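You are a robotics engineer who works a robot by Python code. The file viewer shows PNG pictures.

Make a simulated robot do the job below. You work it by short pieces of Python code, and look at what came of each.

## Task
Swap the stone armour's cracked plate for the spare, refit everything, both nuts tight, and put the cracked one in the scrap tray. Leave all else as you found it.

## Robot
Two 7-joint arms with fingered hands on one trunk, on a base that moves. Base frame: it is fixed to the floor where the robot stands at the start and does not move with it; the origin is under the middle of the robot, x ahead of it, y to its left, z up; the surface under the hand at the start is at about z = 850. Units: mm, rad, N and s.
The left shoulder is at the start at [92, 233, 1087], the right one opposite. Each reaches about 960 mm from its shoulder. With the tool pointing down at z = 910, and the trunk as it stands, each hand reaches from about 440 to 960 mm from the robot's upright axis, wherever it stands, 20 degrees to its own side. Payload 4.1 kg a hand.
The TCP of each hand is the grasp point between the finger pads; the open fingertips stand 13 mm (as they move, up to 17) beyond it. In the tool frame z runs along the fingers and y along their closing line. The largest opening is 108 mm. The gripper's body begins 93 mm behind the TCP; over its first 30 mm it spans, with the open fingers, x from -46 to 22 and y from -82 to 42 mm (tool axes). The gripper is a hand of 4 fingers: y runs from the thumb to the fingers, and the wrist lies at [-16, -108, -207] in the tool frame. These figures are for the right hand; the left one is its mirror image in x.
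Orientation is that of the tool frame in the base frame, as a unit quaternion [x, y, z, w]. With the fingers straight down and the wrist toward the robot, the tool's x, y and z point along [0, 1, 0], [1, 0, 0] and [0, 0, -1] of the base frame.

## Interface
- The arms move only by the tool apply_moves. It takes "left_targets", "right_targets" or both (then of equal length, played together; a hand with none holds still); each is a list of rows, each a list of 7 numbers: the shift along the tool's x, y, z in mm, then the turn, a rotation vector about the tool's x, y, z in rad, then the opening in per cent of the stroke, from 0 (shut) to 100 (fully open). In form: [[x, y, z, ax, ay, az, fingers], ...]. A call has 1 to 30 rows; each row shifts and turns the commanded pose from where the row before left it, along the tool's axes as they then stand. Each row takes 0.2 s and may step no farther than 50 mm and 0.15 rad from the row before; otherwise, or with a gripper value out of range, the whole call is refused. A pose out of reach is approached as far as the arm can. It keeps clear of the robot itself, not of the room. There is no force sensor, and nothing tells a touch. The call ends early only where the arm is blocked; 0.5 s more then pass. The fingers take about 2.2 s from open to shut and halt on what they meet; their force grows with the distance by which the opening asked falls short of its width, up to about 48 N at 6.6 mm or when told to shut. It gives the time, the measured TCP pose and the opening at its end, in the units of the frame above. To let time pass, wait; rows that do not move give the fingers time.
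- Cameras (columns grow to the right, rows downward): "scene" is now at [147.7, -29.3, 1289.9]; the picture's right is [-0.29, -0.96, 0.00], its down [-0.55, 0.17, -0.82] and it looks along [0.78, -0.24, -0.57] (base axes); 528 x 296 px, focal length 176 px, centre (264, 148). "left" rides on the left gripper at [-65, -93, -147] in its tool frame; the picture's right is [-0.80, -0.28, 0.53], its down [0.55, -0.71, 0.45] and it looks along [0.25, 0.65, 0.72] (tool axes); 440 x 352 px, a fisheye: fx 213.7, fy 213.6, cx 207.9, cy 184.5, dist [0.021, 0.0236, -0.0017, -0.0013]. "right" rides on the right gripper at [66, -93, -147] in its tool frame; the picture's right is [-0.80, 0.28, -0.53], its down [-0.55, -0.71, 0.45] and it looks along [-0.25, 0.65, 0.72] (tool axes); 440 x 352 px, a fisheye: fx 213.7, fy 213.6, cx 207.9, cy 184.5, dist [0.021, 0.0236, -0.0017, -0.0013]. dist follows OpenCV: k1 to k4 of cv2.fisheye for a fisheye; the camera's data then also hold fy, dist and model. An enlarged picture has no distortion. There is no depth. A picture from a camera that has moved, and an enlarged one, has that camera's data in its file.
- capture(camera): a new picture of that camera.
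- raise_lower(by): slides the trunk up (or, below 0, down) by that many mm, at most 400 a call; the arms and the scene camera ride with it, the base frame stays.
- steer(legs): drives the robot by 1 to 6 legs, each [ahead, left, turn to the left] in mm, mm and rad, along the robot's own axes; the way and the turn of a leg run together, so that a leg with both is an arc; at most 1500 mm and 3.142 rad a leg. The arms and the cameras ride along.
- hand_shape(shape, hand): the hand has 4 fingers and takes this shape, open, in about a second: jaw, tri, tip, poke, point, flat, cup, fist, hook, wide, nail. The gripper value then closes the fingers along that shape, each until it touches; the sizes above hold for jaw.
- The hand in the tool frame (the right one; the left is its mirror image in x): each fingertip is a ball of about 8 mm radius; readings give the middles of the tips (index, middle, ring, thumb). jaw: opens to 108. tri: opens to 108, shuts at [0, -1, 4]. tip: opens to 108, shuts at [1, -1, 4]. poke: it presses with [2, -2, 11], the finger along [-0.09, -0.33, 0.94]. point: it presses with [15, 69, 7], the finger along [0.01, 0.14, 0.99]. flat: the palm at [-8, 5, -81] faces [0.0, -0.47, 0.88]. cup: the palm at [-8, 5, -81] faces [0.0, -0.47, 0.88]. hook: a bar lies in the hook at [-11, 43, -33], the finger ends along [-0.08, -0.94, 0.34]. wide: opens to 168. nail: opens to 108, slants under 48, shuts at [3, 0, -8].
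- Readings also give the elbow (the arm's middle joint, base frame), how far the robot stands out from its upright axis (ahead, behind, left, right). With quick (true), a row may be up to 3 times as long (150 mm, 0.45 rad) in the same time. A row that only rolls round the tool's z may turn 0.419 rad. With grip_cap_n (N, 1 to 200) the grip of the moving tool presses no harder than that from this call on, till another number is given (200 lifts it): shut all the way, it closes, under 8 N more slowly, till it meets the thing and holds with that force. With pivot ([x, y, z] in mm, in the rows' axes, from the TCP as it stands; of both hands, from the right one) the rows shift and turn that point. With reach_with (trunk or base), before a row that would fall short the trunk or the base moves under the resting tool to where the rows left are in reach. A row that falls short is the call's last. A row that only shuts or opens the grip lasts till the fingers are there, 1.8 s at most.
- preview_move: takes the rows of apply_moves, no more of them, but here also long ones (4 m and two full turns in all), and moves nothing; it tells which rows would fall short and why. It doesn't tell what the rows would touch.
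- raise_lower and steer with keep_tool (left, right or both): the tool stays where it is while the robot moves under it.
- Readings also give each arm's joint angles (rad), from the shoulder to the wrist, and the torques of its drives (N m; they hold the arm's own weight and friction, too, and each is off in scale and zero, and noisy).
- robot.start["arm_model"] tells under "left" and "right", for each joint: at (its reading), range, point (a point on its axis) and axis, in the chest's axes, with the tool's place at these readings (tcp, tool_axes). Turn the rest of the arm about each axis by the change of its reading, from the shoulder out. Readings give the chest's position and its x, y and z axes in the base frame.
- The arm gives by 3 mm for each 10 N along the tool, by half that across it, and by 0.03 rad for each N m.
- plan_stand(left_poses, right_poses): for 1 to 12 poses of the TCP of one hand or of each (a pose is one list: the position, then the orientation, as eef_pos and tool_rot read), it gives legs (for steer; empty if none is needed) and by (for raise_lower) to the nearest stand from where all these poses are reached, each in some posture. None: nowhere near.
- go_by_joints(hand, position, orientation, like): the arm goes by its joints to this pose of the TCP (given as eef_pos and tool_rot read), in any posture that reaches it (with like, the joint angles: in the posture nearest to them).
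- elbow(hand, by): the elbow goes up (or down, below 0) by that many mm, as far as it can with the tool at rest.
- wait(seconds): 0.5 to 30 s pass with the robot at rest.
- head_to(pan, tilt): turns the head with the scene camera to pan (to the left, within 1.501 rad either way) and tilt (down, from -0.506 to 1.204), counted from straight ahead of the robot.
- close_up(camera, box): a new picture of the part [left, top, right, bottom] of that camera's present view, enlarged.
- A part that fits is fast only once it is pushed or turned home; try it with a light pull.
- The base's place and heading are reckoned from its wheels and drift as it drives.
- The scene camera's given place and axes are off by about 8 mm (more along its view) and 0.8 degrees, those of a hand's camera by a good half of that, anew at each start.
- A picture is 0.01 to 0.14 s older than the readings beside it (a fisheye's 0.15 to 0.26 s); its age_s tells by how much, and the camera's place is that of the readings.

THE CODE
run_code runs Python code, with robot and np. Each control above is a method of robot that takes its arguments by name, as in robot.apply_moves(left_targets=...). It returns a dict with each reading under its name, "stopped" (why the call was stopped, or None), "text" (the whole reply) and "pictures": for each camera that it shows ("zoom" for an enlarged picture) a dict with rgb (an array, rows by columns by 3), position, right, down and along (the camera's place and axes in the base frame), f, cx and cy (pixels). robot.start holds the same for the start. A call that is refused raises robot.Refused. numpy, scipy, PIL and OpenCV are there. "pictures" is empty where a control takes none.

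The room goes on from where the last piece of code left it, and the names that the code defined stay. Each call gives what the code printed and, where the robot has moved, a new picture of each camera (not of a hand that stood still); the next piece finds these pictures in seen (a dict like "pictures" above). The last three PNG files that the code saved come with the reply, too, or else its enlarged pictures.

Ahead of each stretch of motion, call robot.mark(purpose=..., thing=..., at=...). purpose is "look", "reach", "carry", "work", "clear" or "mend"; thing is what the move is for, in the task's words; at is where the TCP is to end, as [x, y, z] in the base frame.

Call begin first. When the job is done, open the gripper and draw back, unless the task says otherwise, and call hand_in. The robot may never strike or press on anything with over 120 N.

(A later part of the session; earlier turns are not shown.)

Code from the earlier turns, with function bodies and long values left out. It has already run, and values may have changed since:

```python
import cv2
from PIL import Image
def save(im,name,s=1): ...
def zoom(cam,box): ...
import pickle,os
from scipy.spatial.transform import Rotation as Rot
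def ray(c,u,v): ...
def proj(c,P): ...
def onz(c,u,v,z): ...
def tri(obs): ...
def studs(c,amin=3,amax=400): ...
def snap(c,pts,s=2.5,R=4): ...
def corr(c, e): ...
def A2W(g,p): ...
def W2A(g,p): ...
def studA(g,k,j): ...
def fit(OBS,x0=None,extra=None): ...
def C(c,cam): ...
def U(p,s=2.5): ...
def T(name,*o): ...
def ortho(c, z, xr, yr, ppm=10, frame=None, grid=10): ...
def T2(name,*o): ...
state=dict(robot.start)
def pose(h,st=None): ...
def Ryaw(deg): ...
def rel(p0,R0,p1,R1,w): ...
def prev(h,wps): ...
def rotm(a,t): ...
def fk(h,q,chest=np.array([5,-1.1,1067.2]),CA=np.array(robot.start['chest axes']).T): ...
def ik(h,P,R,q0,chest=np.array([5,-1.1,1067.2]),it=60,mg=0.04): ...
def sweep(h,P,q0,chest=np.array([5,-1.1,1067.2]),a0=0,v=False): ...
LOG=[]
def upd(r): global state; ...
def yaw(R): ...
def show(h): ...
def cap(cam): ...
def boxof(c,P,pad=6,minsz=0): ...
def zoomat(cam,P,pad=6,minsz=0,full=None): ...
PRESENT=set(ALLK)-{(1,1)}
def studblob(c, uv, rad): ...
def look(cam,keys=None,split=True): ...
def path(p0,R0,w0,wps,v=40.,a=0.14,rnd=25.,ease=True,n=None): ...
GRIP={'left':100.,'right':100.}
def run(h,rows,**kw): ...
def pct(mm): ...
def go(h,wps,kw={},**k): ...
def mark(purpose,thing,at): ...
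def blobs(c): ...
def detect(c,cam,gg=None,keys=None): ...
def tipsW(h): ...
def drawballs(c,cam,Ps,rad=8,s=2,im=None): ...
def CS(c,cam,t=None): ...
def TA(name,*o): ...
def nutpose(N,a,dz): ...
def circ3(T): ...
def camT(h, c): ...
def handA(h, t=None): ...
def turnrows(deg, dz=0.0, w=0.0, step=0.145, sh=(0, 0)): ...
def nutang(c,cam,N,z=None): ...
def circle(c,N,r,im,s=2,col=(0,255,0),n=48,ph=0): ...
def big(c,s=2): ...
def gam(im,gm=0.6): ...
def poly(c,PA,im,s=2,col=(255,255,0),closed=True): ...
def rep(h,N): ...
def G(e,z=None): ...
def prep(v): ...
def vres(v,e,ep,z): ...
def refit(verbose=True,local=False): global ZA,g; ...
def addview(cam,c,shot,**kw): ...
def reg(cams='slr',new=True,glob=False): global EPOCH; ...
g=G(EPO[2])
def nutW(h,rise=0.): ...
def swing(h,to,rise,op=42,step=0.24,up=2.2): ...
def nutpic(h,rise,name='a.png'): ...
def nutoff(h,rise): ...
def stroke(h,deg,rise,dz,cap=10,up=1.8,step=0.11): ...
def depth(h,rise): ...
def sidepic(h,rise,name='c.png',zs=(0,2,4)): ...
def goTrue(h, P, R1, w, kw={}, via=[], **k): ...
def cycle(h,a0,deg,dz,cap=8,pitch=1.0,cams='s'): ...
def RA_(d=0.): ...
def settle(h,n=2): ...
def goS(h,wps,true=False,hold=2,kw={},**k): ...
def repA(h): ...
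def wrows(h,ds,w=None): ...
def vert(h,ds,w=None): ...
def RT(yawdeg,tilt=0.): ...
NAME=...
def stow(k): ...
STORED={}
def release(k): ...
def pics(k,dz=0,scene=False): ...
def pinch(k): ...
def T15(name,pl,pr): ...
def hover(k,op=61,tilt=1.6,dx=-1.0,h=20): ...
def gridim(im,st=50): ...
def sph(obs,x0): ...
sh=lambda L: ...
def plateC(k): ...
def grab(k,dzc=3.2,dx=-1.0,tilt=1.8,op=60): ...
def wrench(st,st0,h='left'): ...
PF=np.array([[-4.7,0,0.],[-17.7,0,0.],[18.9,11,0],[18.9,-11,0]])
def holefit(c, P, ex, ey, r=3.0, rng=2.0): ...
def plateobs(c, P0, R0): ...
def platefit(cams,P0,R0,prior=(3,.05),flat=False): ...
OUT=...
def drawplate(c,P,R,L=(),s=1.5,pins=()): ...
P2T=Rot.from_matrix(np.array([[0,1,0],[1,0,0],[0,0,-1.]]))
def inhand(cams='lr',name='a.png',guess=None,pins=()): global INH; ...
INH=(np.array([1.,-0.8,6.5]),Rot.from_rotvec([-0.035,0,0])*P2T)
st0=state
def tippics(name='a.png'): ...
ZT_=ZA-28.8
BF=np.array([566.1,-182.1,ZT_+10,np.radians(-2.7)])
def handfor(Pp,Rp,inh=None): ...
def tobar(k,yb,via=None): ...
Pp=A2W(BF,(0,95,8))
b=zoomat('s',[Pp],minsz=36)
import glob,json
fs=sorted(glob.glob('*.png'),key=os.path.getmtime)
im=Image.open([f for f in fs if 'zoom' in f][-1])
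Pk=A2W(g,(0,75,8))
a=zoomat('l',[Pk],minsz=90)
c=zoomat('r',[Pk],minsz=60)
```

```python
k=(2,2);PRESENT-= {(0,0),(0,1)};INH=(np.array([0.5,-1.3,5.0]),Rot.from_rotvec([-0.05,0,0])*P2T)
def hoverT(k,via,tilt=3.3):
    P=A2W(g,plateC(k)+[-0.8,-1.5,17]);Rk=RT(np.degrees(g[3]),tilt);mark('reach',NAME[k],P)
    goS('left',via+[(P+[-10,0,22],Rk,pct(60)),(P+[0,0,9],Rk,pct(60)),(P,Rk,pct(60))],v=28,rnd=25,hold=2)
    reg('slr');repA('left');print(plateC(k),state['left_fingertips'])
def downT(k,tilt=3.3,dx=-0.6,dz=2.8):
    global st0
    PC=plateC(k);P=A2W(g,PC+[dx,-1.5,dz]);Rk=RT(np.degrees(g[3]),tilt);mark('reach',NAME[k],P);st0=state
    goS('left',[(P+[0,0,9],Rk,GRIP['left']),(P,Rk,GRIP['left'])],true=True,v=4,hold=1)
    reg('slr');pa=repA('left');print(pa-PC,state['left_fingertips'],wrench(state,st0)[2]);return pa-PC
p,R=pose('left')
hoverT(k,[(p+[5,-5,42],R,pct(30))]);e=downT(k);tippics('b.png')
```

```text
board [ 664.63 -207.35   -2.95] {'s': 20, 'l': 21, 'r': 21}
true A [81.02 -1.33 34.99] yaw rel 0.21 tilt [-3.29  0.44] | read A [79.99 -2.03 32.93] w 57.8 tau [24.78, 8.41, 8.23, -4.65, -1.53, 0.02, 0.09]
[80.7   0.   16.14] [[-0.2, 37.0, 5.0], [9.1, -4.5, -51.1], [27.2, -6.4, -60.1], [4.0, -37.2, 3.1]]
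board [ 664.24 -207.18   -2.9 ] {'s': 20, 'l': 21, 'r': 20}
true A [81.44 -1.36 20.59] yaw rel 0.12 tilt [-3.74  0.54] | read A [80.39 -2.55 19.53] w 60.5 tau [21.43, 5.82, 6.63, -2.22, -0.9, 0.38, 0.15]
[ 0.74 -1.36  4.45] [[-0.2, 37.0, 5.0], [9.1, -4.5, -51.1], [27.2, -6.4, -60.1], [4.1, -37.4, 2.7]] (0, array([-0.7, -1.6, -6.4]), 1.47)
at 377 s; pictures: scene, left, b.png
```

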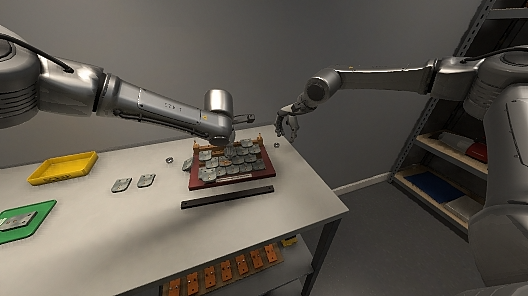

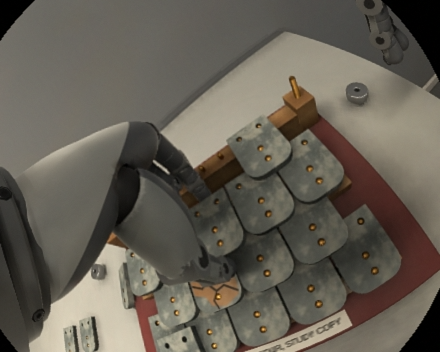

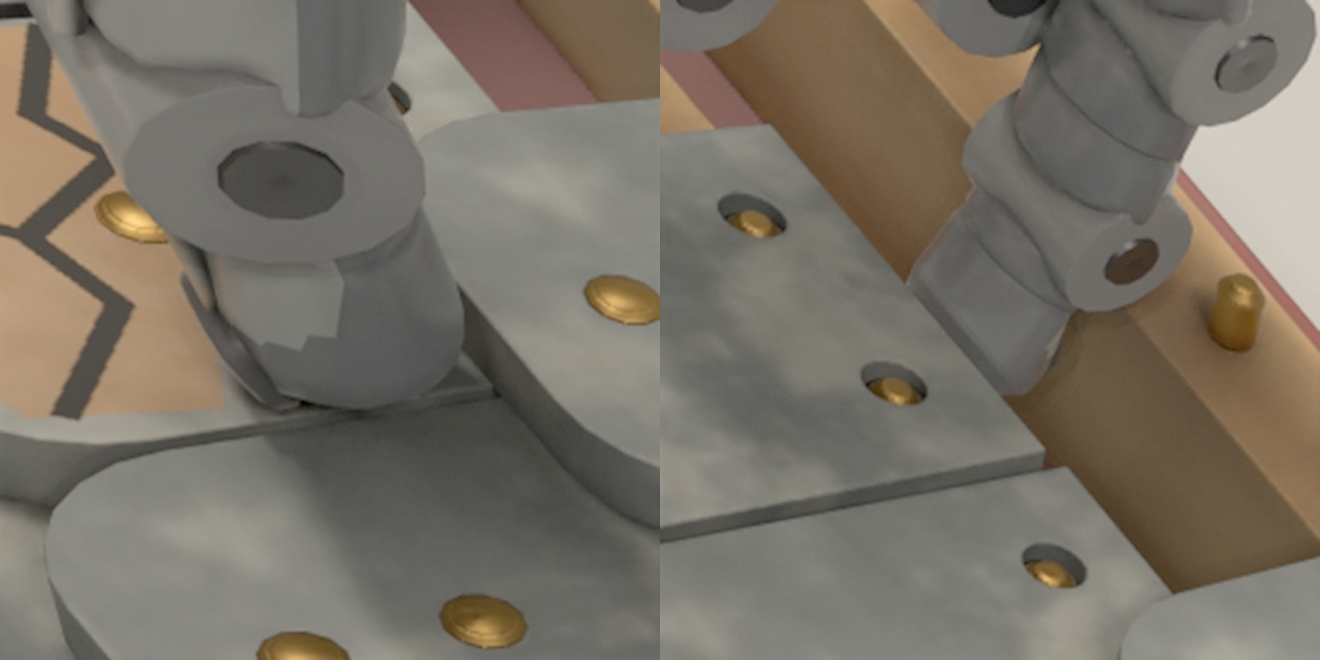

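```python
mark('reach',NAME[k],pose('left')[0])
run('left',[[0,0,0,0,0,0,0]],grip_cap_n=7);reg('slr');repA('left');print(state['left_fingertips']);_=inhand()
upd(robot.wait(seconds=2.0));reg('slr');repA('left');print(state['left_fingertips']);_=inhand();tippics('b.png')
```

```text
board [ 664.65 -207.15   -2.92] {'s': 20, 'l': 21, 'r': 20}
true A [80.2  -1.76 21.93] yaw rel 0.04 tilt [-3.67  0.27] | read A [79.1  -2.81 20.83] w 52.8 tau [20.21, 5.15, 6.1, -1.86, -0.52, 0.25, 0.0]
[[-0.1, 32.7, 4.1], [8.3, -2.7, -61.8], [26.5, -6.6, -70.2], [2.8, -35.8, 3.0]]
plate in tool [1.6  0.23 5.57] rot [-2.28  0.15 -0.57] front/back edge z 6.69 4.46 | A [80.07 -0.16 16.36] roll,pitch,yaw [0.26 1.4  0.61] rms 0.12 [4, 4]
board [ 664.7  -207.13   -2.94] {'s': 20, 'l': 21, 'r': 20}
true A [80.31 -1.67 21.86] yaw rel 0.06 tilt [-3.68  0.25] | read A [79.15 -2.81 20.63] w 53.0 tau [20.58, 5.66, 5.98, -1.41, -0.68, 0.3, 0.07]
[[-0.1, 32.7, 4.1], [9.4, -3.1, -62.6], [27.5, -5.1, -71.2], [2.8, -35.8, 3.0]]
plate in tool [1.59 0.21 5.66] rot [-2.43  0.18 -0.61] front/back edge z 6.85 4.48 | A [80.16 -0.07 16.2 ] roll,pitch,yaw [0.27 1.26 0.67] rms 0.14 [4, 4]
at 382 s; pictures: scene, left, a.png, b.png
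```

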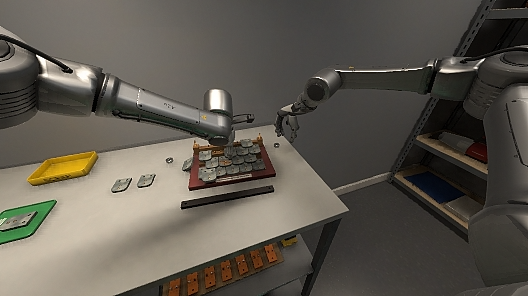

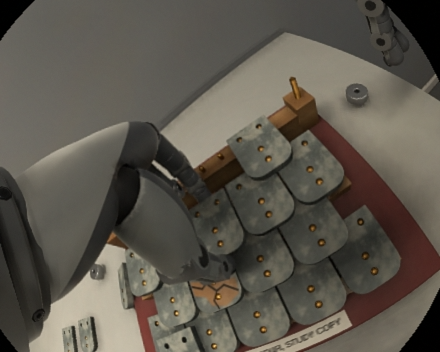

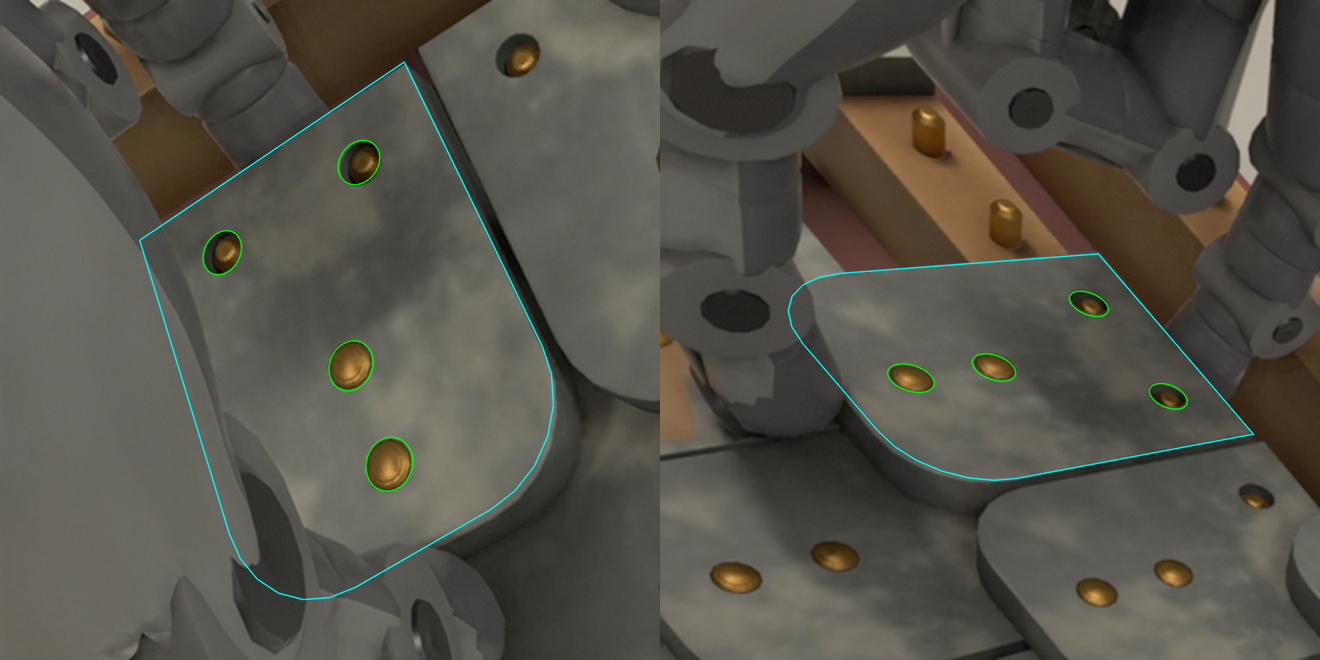

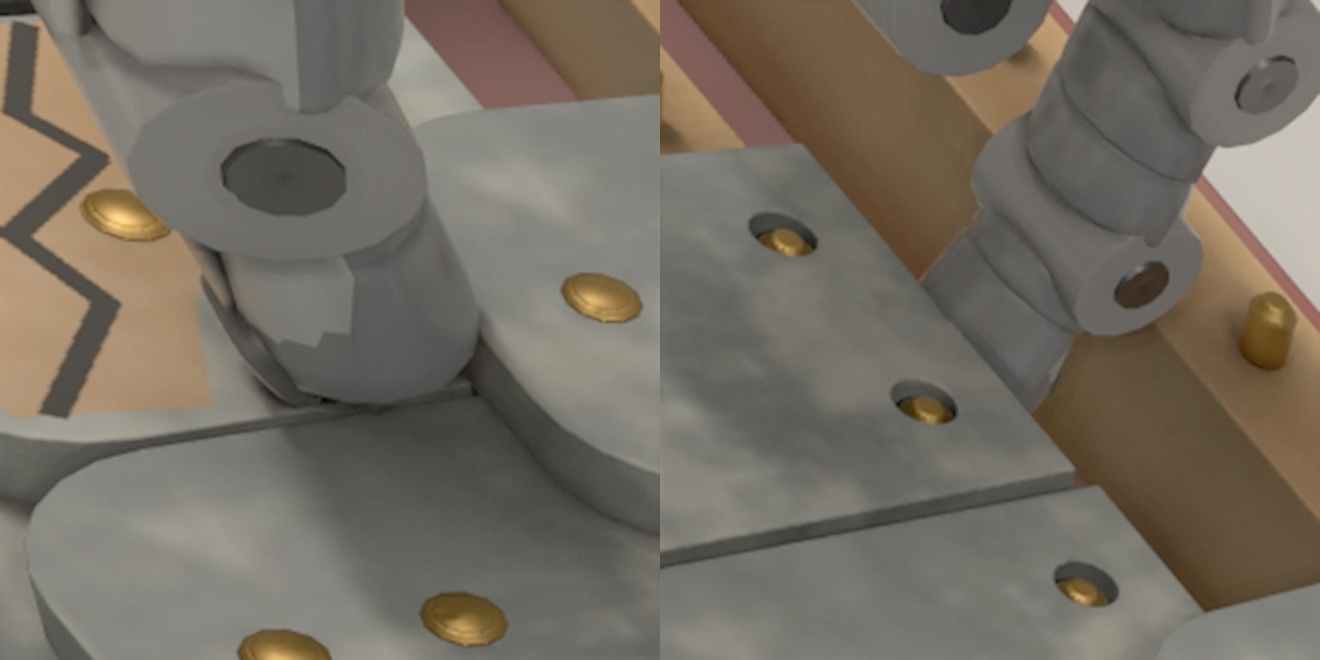

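```python
PF[:2,2]=0.7
PRESENT.discard(k);mark('carry',NAME[k],pose('left')[0]+[0,0,13])
run('left',vert('left',(1.5,1.5,1.5,0,0)));reg('slr');repA('left');print(state['left_fingertips']);_=inhand();tippics('b.png')
```

```text
board [ 664.15 -207.07   -2.9 ] {'s': 20, 'l': 19, 'r': 18}
true A [80.9  -1.95 21.61] yaw rel -0.08 tilt [-3.45  0.32] | read A [79.7  -2.99 21.33] w 51.1 tau [24.96, 7.79, 8.52, -3.22, -1.3, 0.38, 0.1]
[[-0.1, 33.0, 4.5], [9.4, -3.1, -62.6], [27.5, -5.1, -71.2], [2.5, -35.0, 2.2]]
plate in tool [ 1.63 -0.63  5.46] rot [-3.53  0.36 -0.81] front/back edge z 7.19 3.74 | A [79.94 -0.3  16.2 ] roll,pitch,yaw [ 0.52 -0.07  0.71] rms 0.11 [4, 4]
at 383 s; pictures: scene, a.png, b.png
```

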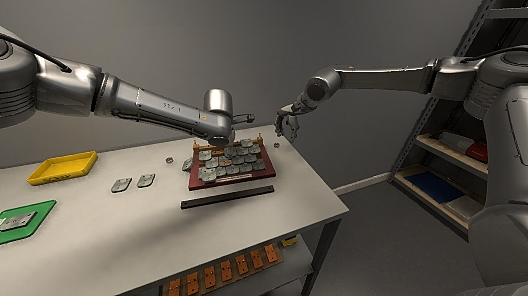

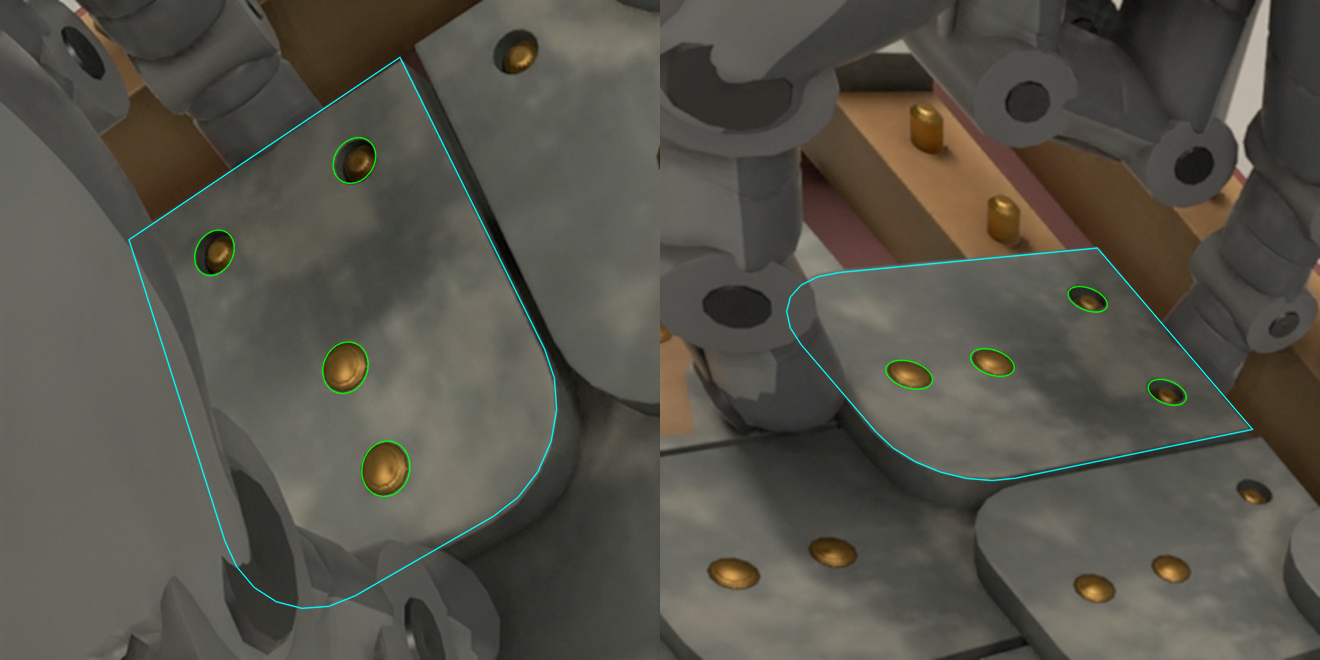

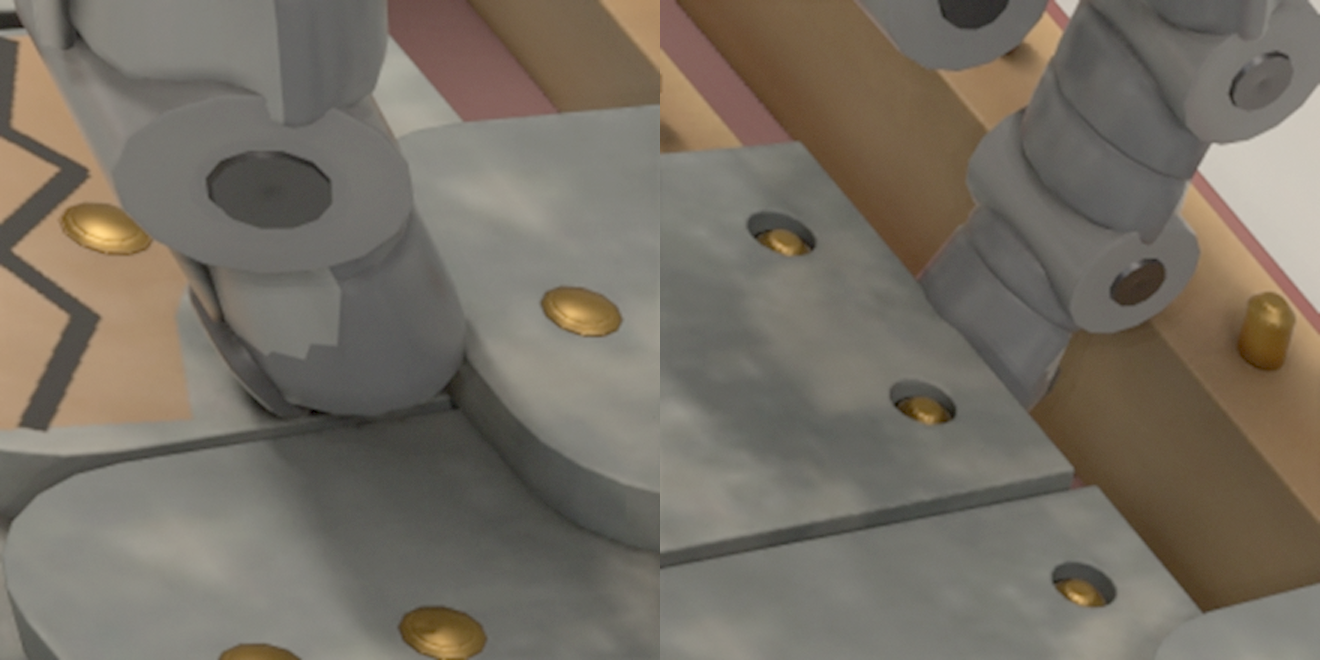

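```python
d=Rot.from_euler('z',g[3]).apply([1.0,0,0])
run('left',wrows('left',[d+[0,0,0.5],(0,0,0),(0,0,0)]));reg('slr');repA('left');print(state['left_fingertips']);P1,R1=inhand()
```

```text
board [ 664.31 -207.08   -2.9 ] {'s': 20, 'l': 19, 'r': 18}
true A [81.08 -1.32 22.11] yaw rel -0.09 tilt [-3.39  0.21] | read A [79.72 -2.4  21.83] w 50.8 tau [25.03, 8.76, 8.07, -4.09, -1.41, 0.02, 0.04]
[[-0.1, 32.1, 4.6], [9.4, -3.1, -62.6], [27.5, -5.1, -71.2], [2.5, -35.0, 2.2]]
plate in tool [ 0.91 -0.7   5.9 ] rot [-3.74  0.41 -0.41] front/back edge z 7.73 4.07 | A [80.03 -0.4  16.26] roll,pitch,yaw [ 0.46 -0.34  0.3 ] rms 0.12 [4, 4]
at 384 s; pictures: scene, a.png
```

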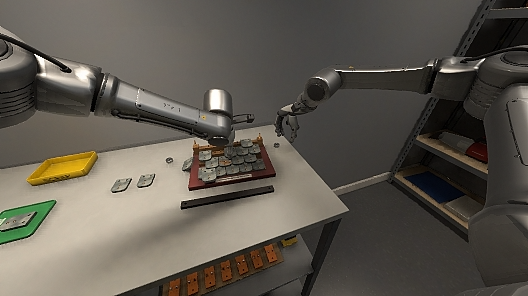

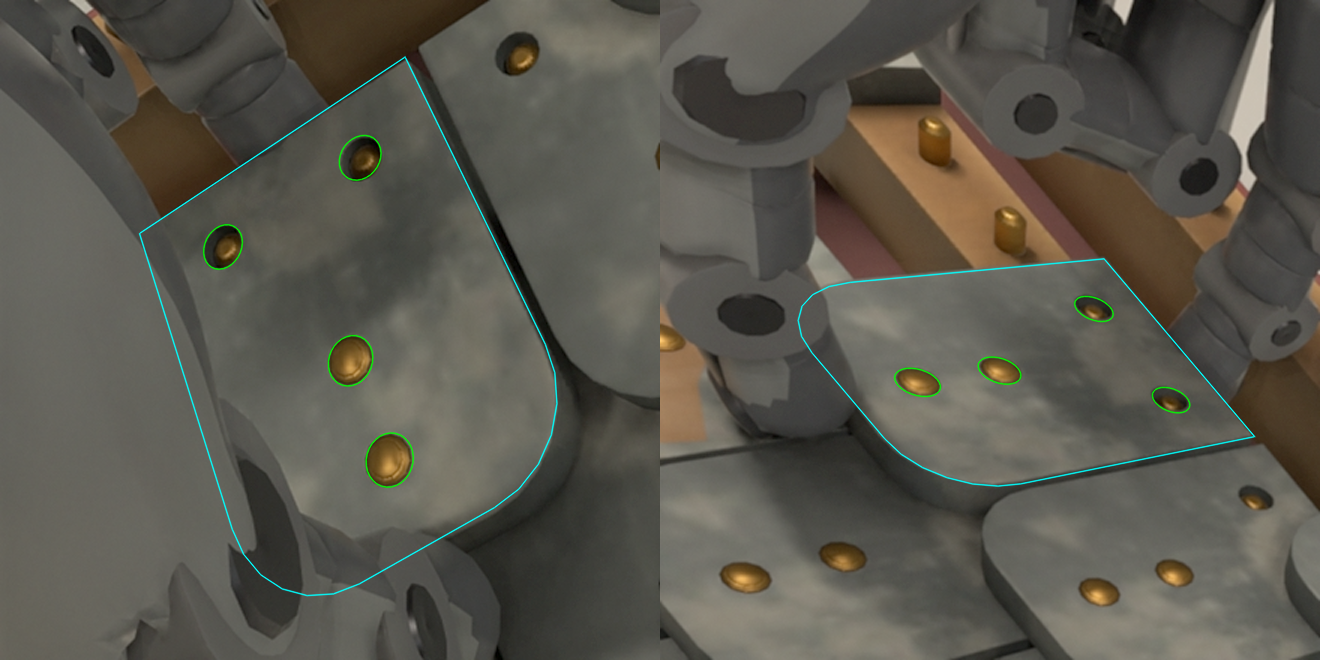

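```python
BOXL=[180,165,262,290]
def handpic():return zoom('left',BOXL)
def rectify_tool(c,z=8.,ppm=8):
    ct=camT('left',c);ys=np.arange(42,-62,-1/ppm);xs=np.arange(26,-34,-1/ppm);YY,XX=np.meshgrid(ys,xs,indexing='ij')
    uv=proj(ct,np.stack([XX.ravel(),YY.ravel(),np.full(XX.size,z)],1)).reshape(*XX.shape,2).astype(np.float32)
    return cv2.remap(c['rgb'],uv[...,0],uv[...,1],cv2.INTER_CUBIC)
H0=handpic()
run('left',vert('left',(2,3,3,3,3,0)));H1=handpic();reg('slr');repA('left');print(state['left_fingertips']);P1,R1=inhand()
def cmp(H0,H1,name='b.png'):
    a=gam(big(H0,2),.6);b=gam(big(H1,2),.6);o=a.copy();o[...,0]=a.mean(2);o[...,1]=o[...,2]=b.mean(2);save(np.hstack([b[:,150:730],o[:,150:730]]),name)
cmp(H0,H1)
```

```text
board [ 664.12 -206.91   -2.86] {'s': 20, 'l': 19, 'r': 19}
true A [83.33 -2.14 36.13] yaw rel -0.11 tilt [-3.34  0.16] | read A [81.81 -2.62 35.53] w 50.3 tau [25.46, 8.24, 8.36, -4.3, -1.58, 0.13, 0.1]
[[-0.1, 32.1, 4.6], [9.4, -3.1, -62.6], [27.5, -5.1, -71.2], [2.5, -35.0, 2.2]]
plate in tool [ 1.8  -2.15  6.29] rot [-4.34  1.04 -0.01] front/back edge z 8.41 4.17 | A [80.81 -0.34 29.97] roll,pitch,yaw [ 1.03 -0.99 -0.14] rms 0.11 [4, 4]
at 386 s; pictures: scene, left, a.png, b.png
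```

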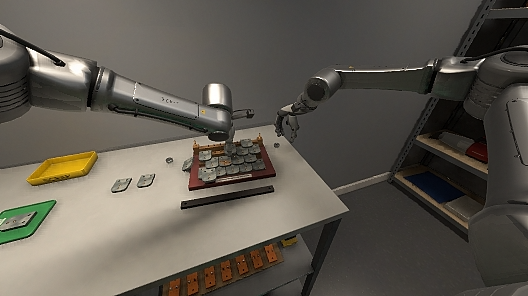

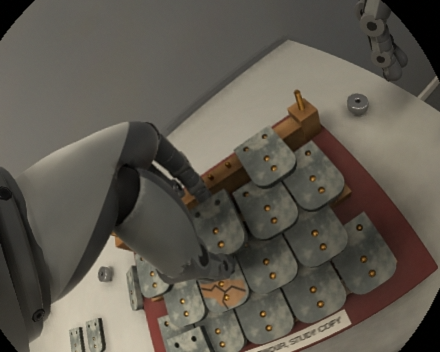

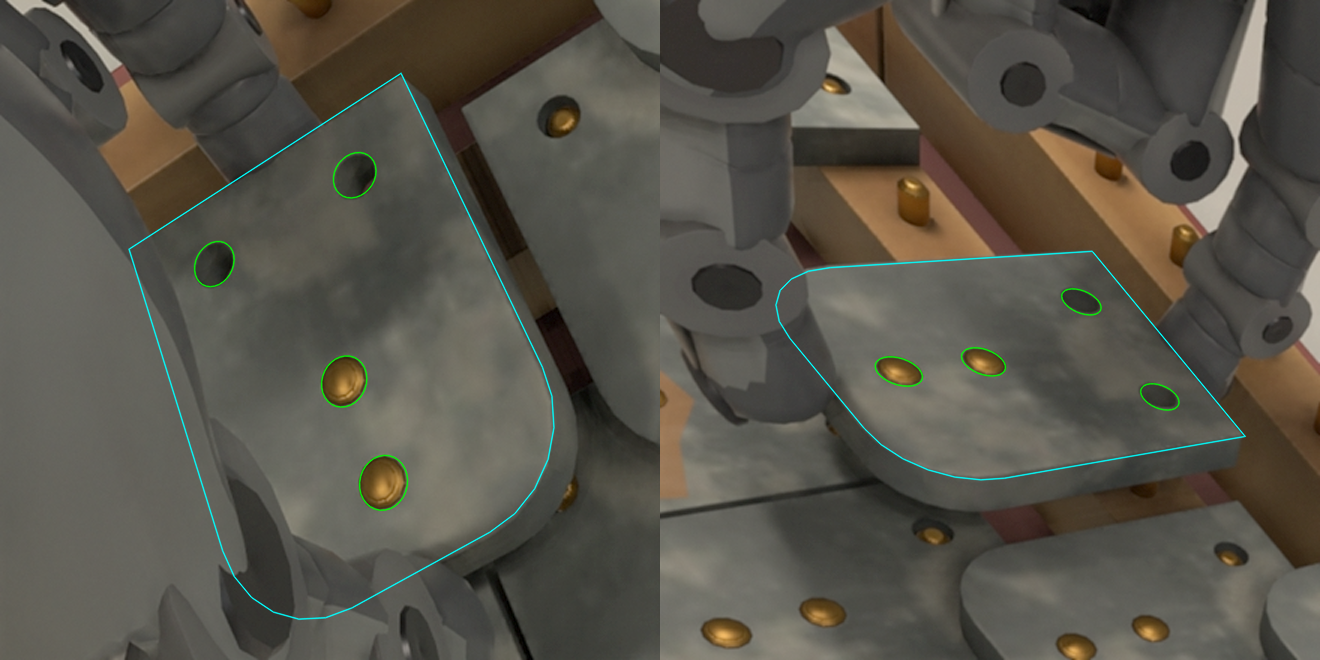

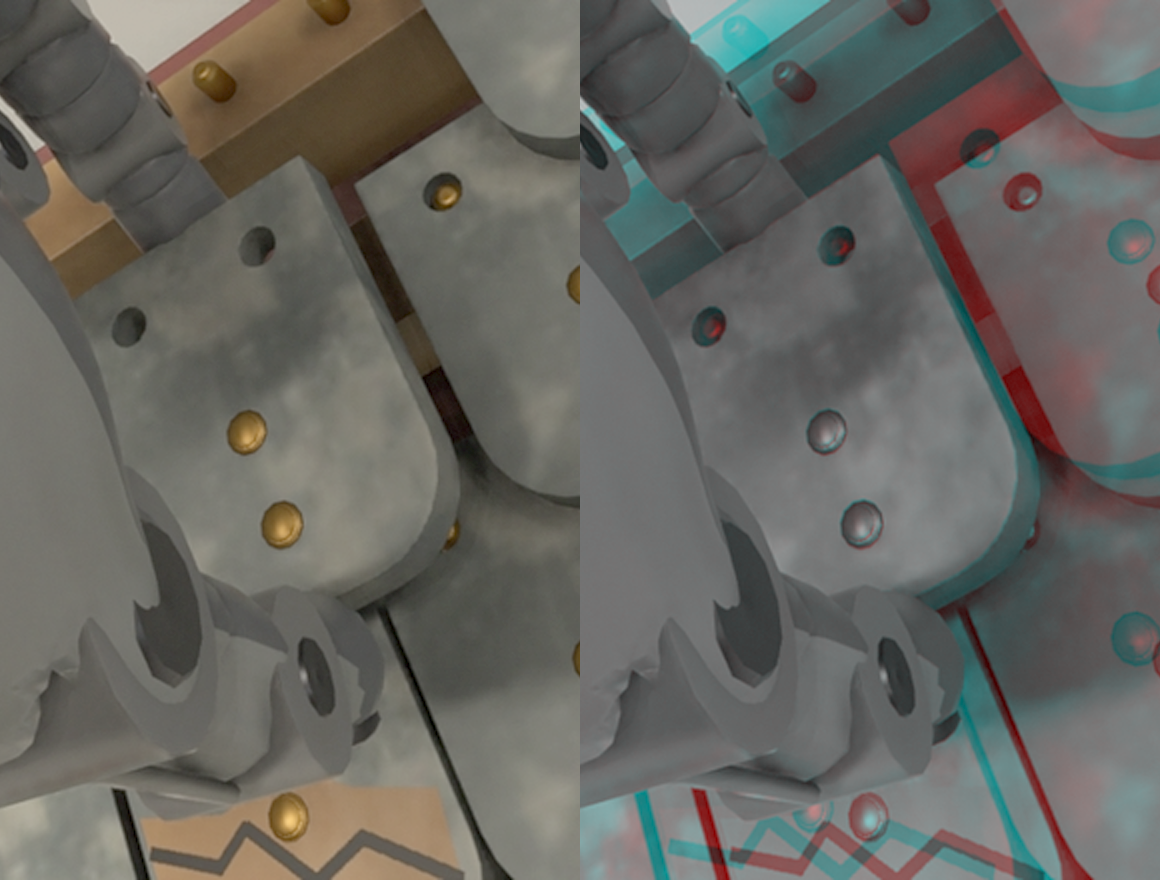

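```python
Pp=A2W(BF,(0,-12,8));P,R1=handfor(Pp,Rot.from_euler('z',BF[3]));p,R=pose('left');mark('carry',NAME[k],P)
Pm=A2W(g,(-14,3,25))
goS('left',[(A2W(g,(50,0,34)),R,0),(Pm,R1,0)],v=18,rnd=20,hold=0)
H2=handpic();show('left');cmp(H1,H2)
```

```text
left t 387.9 [ 650.1 -204.   903.1] A [-14.15   2.21  25.73] yaw -3.04 z [ -3.99  -0.95 -57.15] w 50.3
   tips [[-0.1, 32.1, 4.6], [9.4, -3.1, -62.6], [27.5, -5.1, -71.2], [2.5, -35.0, 2.2]] 
   q [2.046, 0.607, -1.925, 2.004, 1.21, -0.984, 1.934] tau [21.28, 5.94, 7.42, -2.47, -0.8, 0.03, -0.03]
at 388 s; pictures: scene, left, b.png
```

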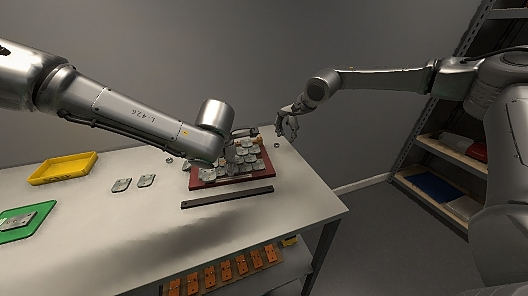

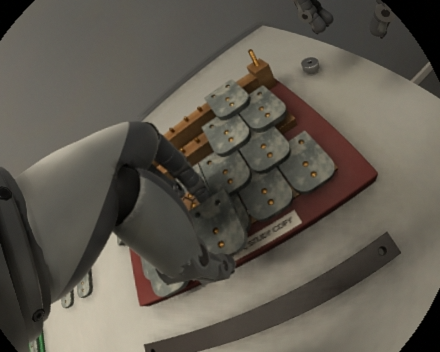

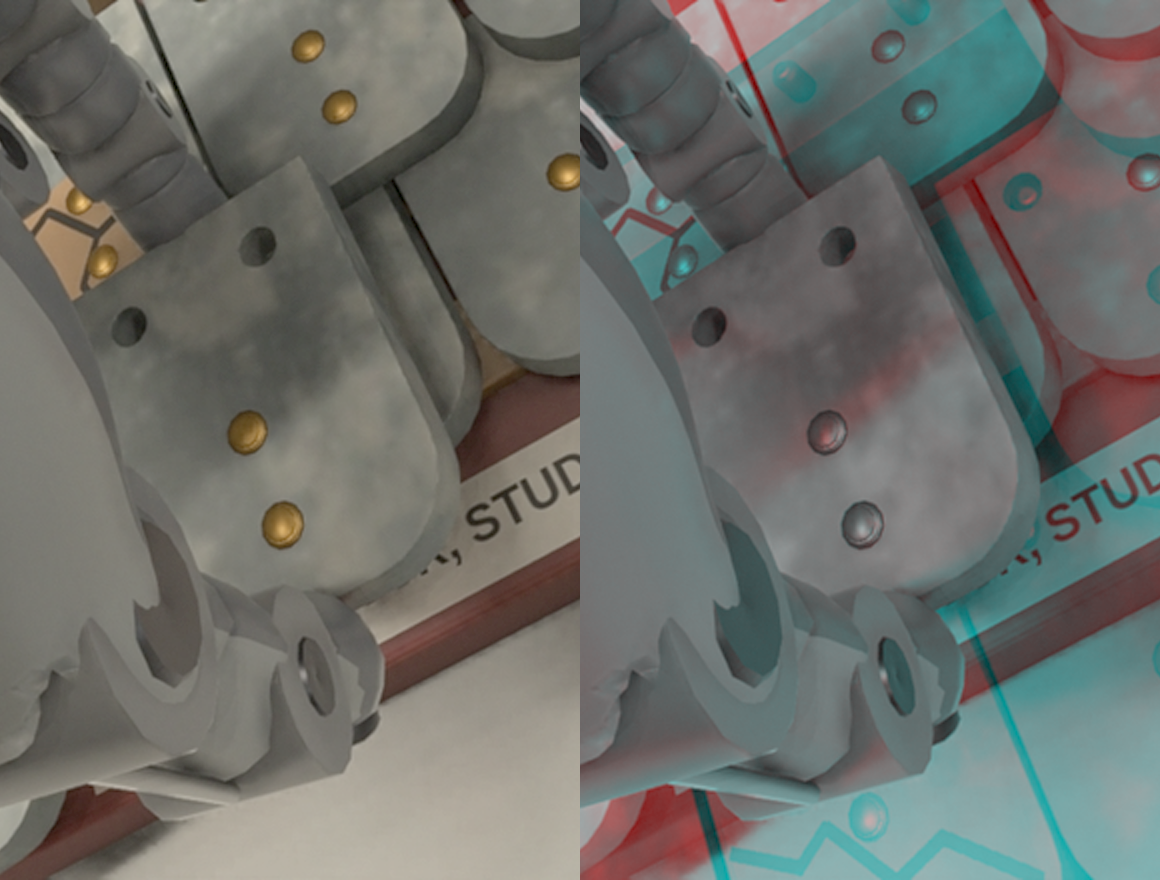

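```python
import inspect
print(PF,OUT,P2T.as_rotvec(),INH,BF,g,STORED,BOXL)
```

```text
[[ -4.7   0.    0.7]
 [-17.7   0.    0.7]
 [ 18.9  11.    0. ]
 [ 18.9 -11.    0. ]] [[ 28.    22.     0.  ]
 [ 28.   -22.     0.  ]
 [-15.   -22.     0.  ]
 [-18.36 -21.56   0.  ]
 [-21.5  -20.26   0.  ]
 [-24.19 -18.19   0.  ]
 [-26.26 -15.5    0.  ]
 [-27.56 -12.36   0.  ]
 [-28.    -9.     0.  ]
 [-28.     9.     0.  ]
 [-27.56  12.36   0.  ]
 [-26.26  15.5    0.  ]
 [-24.19  18.19   0.  ]
 [-21.5   20.26   0.  ]
 [-18.36  21.56   0.  ]
 [-15.    22.     0.  ]] [2.22 2.22 0.  ] (array([ 1.8 , -2.15,  6.29]), Rotation.from_matrix(array([[-0.  ,  1.  , -0.02],
                            [ 1.  , -0.  , -0.08],
                            [-0.08, -0.02, -1.  ]]))) [ 566.1  -182.1   858.57   -0.05] [ 664.12 -206.91  877.37   -0.05   46.     38.      8.02   13.  ] {(3, 0): (array([716.5, 149.8, 862.9]), Rotation.from_matrix(array([[ 0.05,  1.  , -0.  ],
                            [ 1.  , -0.05, -0.01],
                            [-0.01,  0.  , -1.  ]]))), (3, 1): (array([713.7,  81.5, 862.8]), Rotation.from_matrix(array([[ 0.05,  1.  ,  0.  ],
                            [ 1.  , -0.05, -0.  ],
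                            [-0.  ,  0.  , -1.  ]]))), (3, 2): (array([715.4,  14.5, 862.7]), Rotation.from_matrix(array([[ 0.05,  1.  , -0.01],
                            [ 1.  , -0.05, -0.  ],
                            [-0.  , -0.01, -1.  ]])))} [180, 165, 262, 290]
at 388 s; pictures: none, as the robot has not moved
```

```python
a=cap('scene');b=cap('left');c=cap('right')
save(a['rgb'],'a.png',2);save(b['rgb'],'b.png',2);save(c['rgb'],'c.png',2)
print(state['text'] if 'text' in state else state.keys())
```

```text
Traceback (most recent call last):
  File "code92", line 1, in <module>
    a=cap('scene');b=cap('left');c=cap('right')
  File "code12", line 4, in cap
    r=robot.capture(camera=CN[cam]);return r['pictures'][CN[cam]]
                           ~~^^^^^
KeyError: 'scene'
at 388 s; pictures: none, as the robot has not moved
```

```python
a=cap('s');b=cap('l');c=cap('r')
save(a['rgb'],'a.png',2);save(b['rgb'],'b.png',2);save(c['rgb'],'c.png',2)
print(state.keys())
```

```text
dict_keys(['stopped', 'text', 'time', 'left_eef_pos', 'left_tool_rot', 'left_width', 'left_shape', 'left_fingertips', 'left_joint angles', 'left_joint torques', 'left_elbow', 'right_eef_pos', 'right_tool_rot', 'right_width', 'right_shape', 'right_fingertips', 'right_joint angles', 'right_joint torques', 'right_elbow', 'trunk travel left (down, up)', 'robot x, y, heading', 'stands out', 'chest position', 'chest axes', 'head pan, tilt', 'pictures', 'arm_model', "left joints allow a turn about the tool's z of", "right joints allow a turn about the tool's z of"])
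at 388 s; pictures: a.png, b.png, c.png
```

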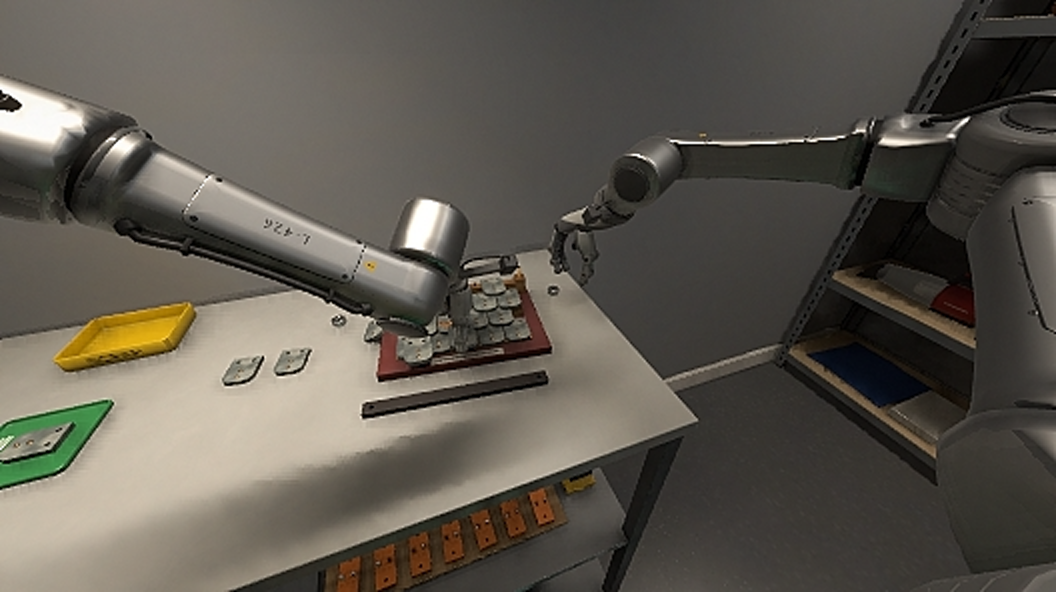

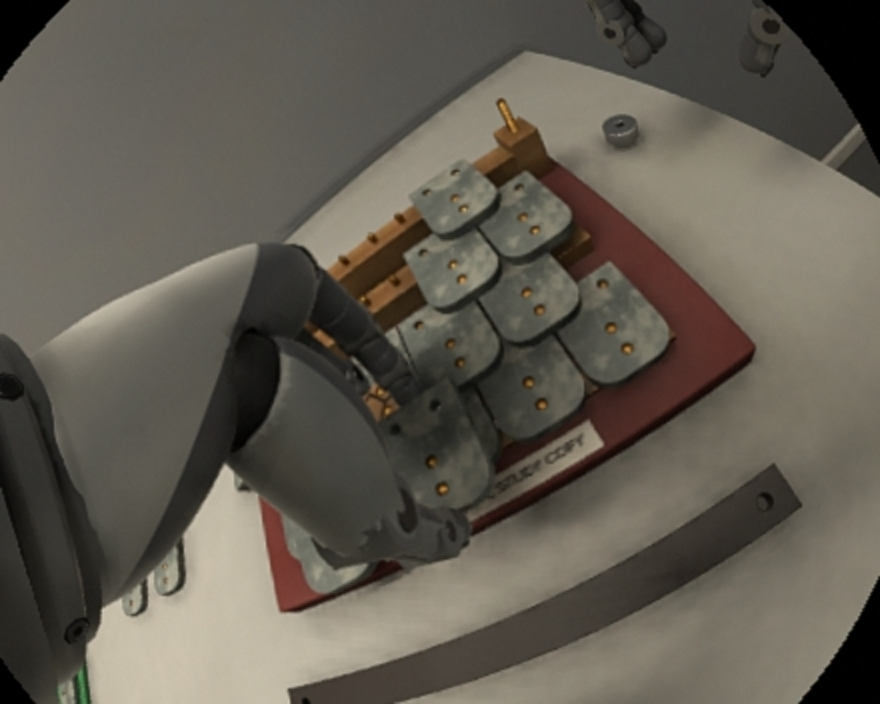

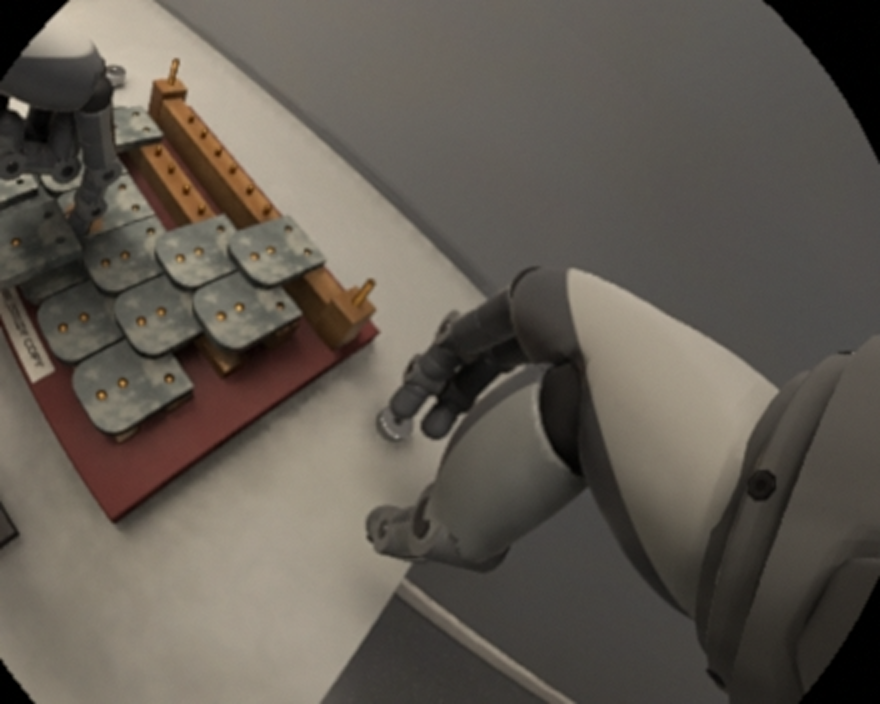

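```python
H0=handpic()
ok=tobar((2,2),-12)
H1=handpic();cmp(H0,H1)
reg('slr');inhand('lr')
print(W2A(BF,pose('left')[0]))
```

```text
w 50.2 [-1.18 -0.11  7.49]
left t 390.4 [ 567.3 -194.4  871.3] A [-97.32   7.67  -6.07] yaw -2.31 z [ -4.8   -0.8  -57.09] w 50.2
   tips [[-0.1, 32.1, 4.6], [9.4, -3.1, -62.6], [27.5, -5.1, -71.2], [2.5, -35.0, 2.2]] 
   q [2.026, 0.613, -1.929, 2.243, 1.079, -1.087, 2.182] tau [20.71, 6.78, 7.68, -2.49, -1.36, -0.22, 0.05]
board [ 664.27 -207.21   -2.93] {'s': 10, 'l': 14, 'r': 20}
Traceback (most recent call last):
  File "code94", line 4, in <module>
    reg('slr');inhand('lr')
               ~~~~~~^^^^^^
  File "code74", line 53, in inhand
    cs=[CS(zoomat(cam,P0+R0.apply(OUT),pad=7),cam) for cam in cams]
           ~~~~~~^^^^^^^^^^^^^^^^^^^^^^^^^^^^
  File "code12", line 13, in zoomat
    return zoom(CN[cam],boxof(C(full,cam),P,pad,minsz))
  File "code2", line 8, in zoom
    return robot.close_up(camera=cam,box=box)['pictures']['zoom']
           ~~~~~~~~~~~~~~^^^^^^^^^^^^^^^^^^^^
Refused: -16 is not a number from 0 to 440
at 390 s; pictures: scene, left, b.png
```

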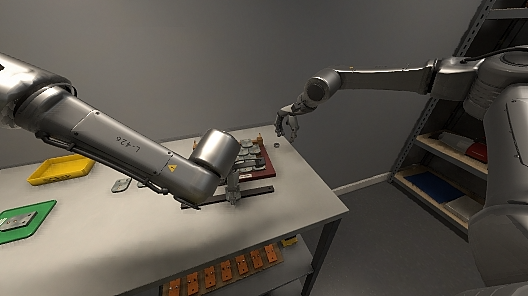

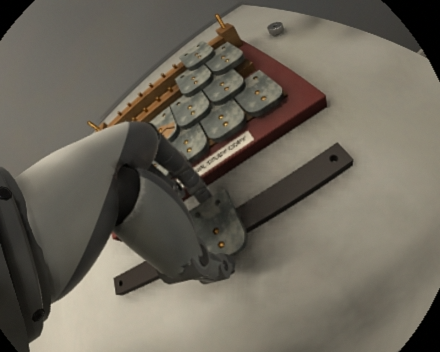

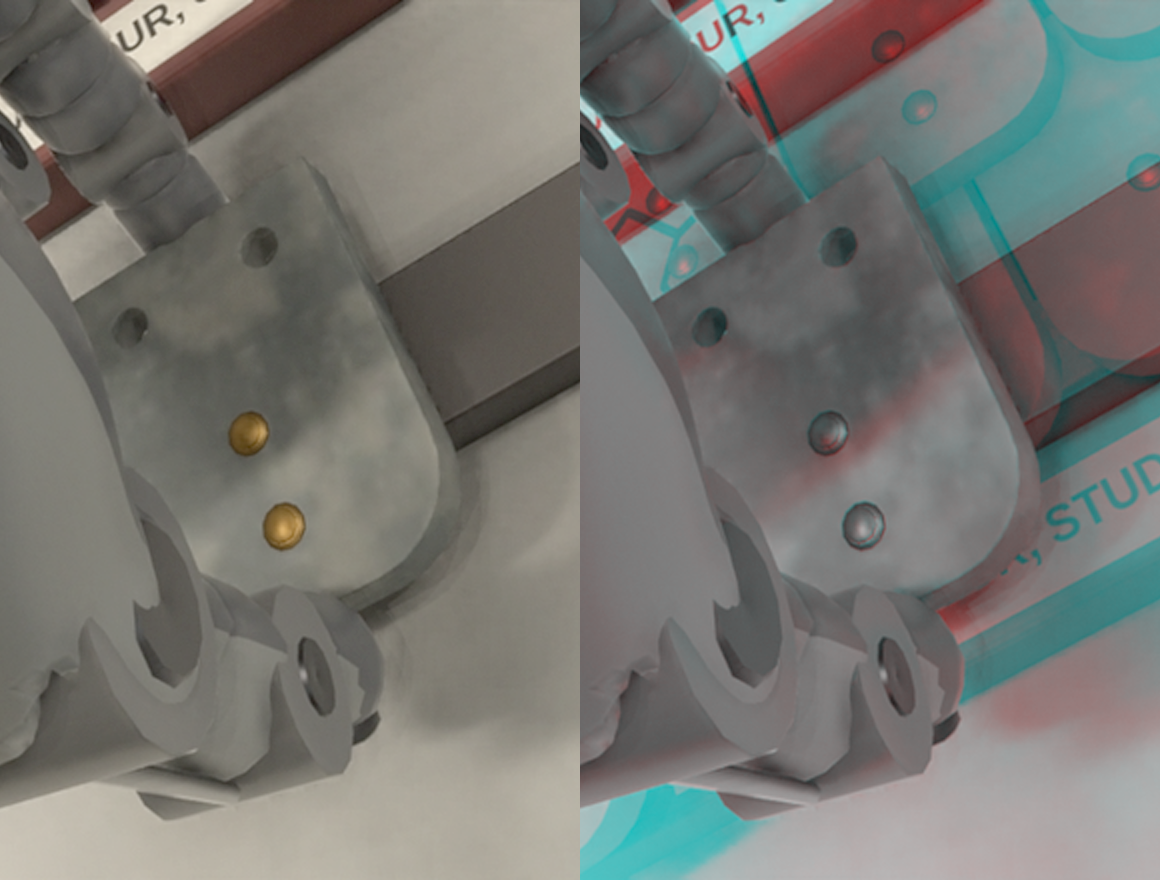

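```python
P1,R1=inhand('ls');print(W2A(BF,P1),W2A(BF,pose('left')[0]))
for s in LOG[-3:]:print(s['time'],s['left_eef_pos'],s['left_joint torques'])
c=zoomat('s',[P1],minsz=40);save(gam(big(c,2),.7),'b.png')
```

```text
plate in tool [1.24 2.26 8.46] rot [-6.6  -2.02  0.63] front/back edge z 11.69 5.24 | A [-95.96   9.45 -13.38] roll,pitch,yaw [-2.9  -1.9   0.27] rms 0.53 [4, 1]
[  3.32 -10.61   5.42] [  1.78 -12.23  12.73]
387.9 [650.1, -204.0, 903.1] [21.28, 5.94, 7.42, -2.47, -0.8, 0.03, -0.03]
389.6 [566.9, -196.0, 880.2] [21.3, 7.48, 8.09, -2.69, -1.4, -0.19, 0.04]
390.4 [567.3, -194.4, 871.3] [20.71, 6.78, 7.68, -2.49, -1.36, -0.22, 0.05]
at 390 s; pictures: a.png, b.png
```

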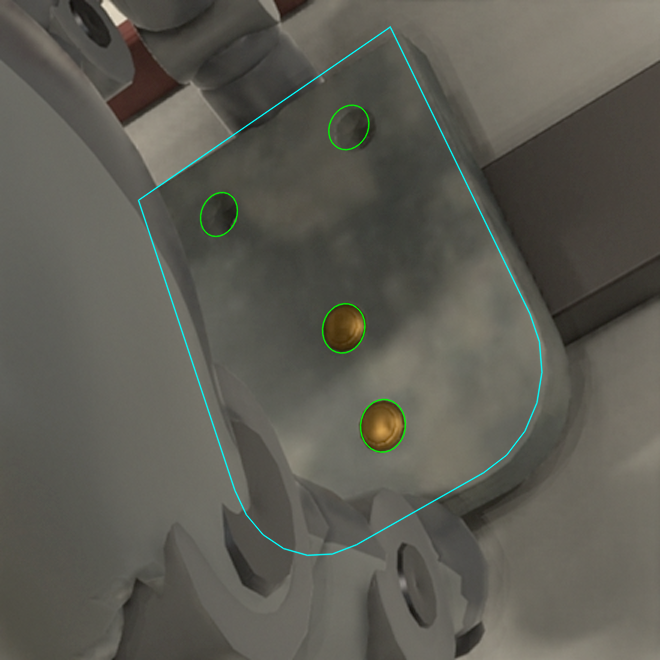

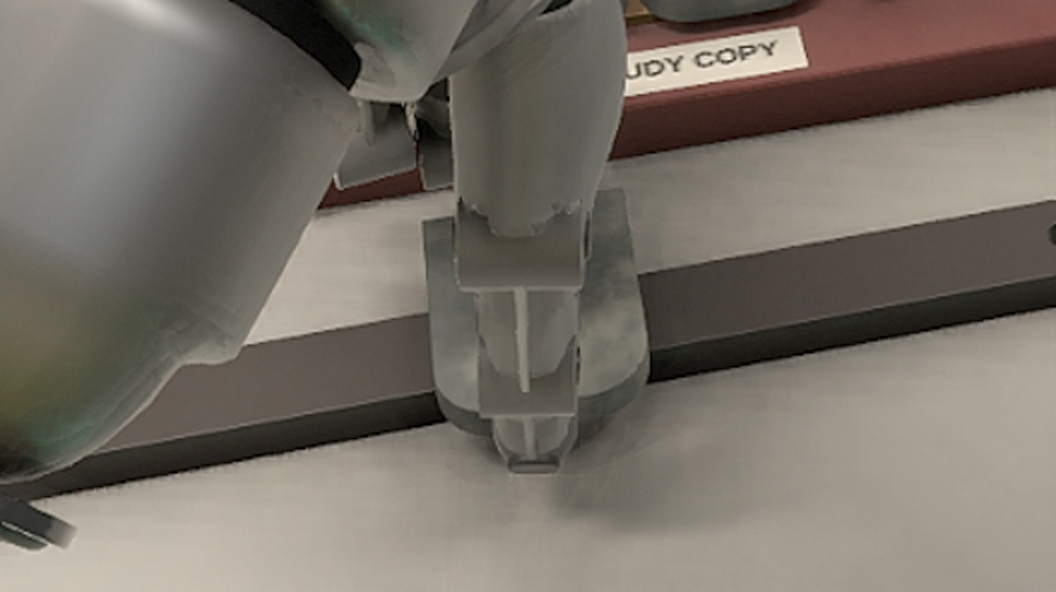

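```python
INH=(np.array([1.8,-2.15,6.29]),Rot.from_matrix(np.array([[0,1,-.02],[1,0,-.08],[-.08,-.02,-1.]])))
p,R=pose('left');STORED[(2,2)]=(p.copy(),R);mark('clear',NAME[(2,2)],p+[0,0,30])
run('left',[[0,0,0,0,0,0,pct(62)]],grip_cap_n=7)
k=(1,1)
hoverT(k,[(p+[0,0,30],R,pct(62))])
pics(k,scene=True)
```

```text
board [ 664.64 -207.45   -2.93] {'s': 20, 'l': 14, 'r': 18}
true A [41.85 21.22 23.84] yaw rel -0.53 tilt [-3.1   0.25] | read A [41.27 20.49 23.73] w 61.7 tau [23.99, 8.18, 8.19, -3.63, -1.51, 0.0, 0.11]
[42.7  23.    8.12] [[0.3, 37.0, 3.9], [9.7, -4.6, -49.4], [26.7, -8.0, -59.4], [3.5, -39.0, 2.5]]
at 394 s; pictures: scene, left, a.png, c.png
```

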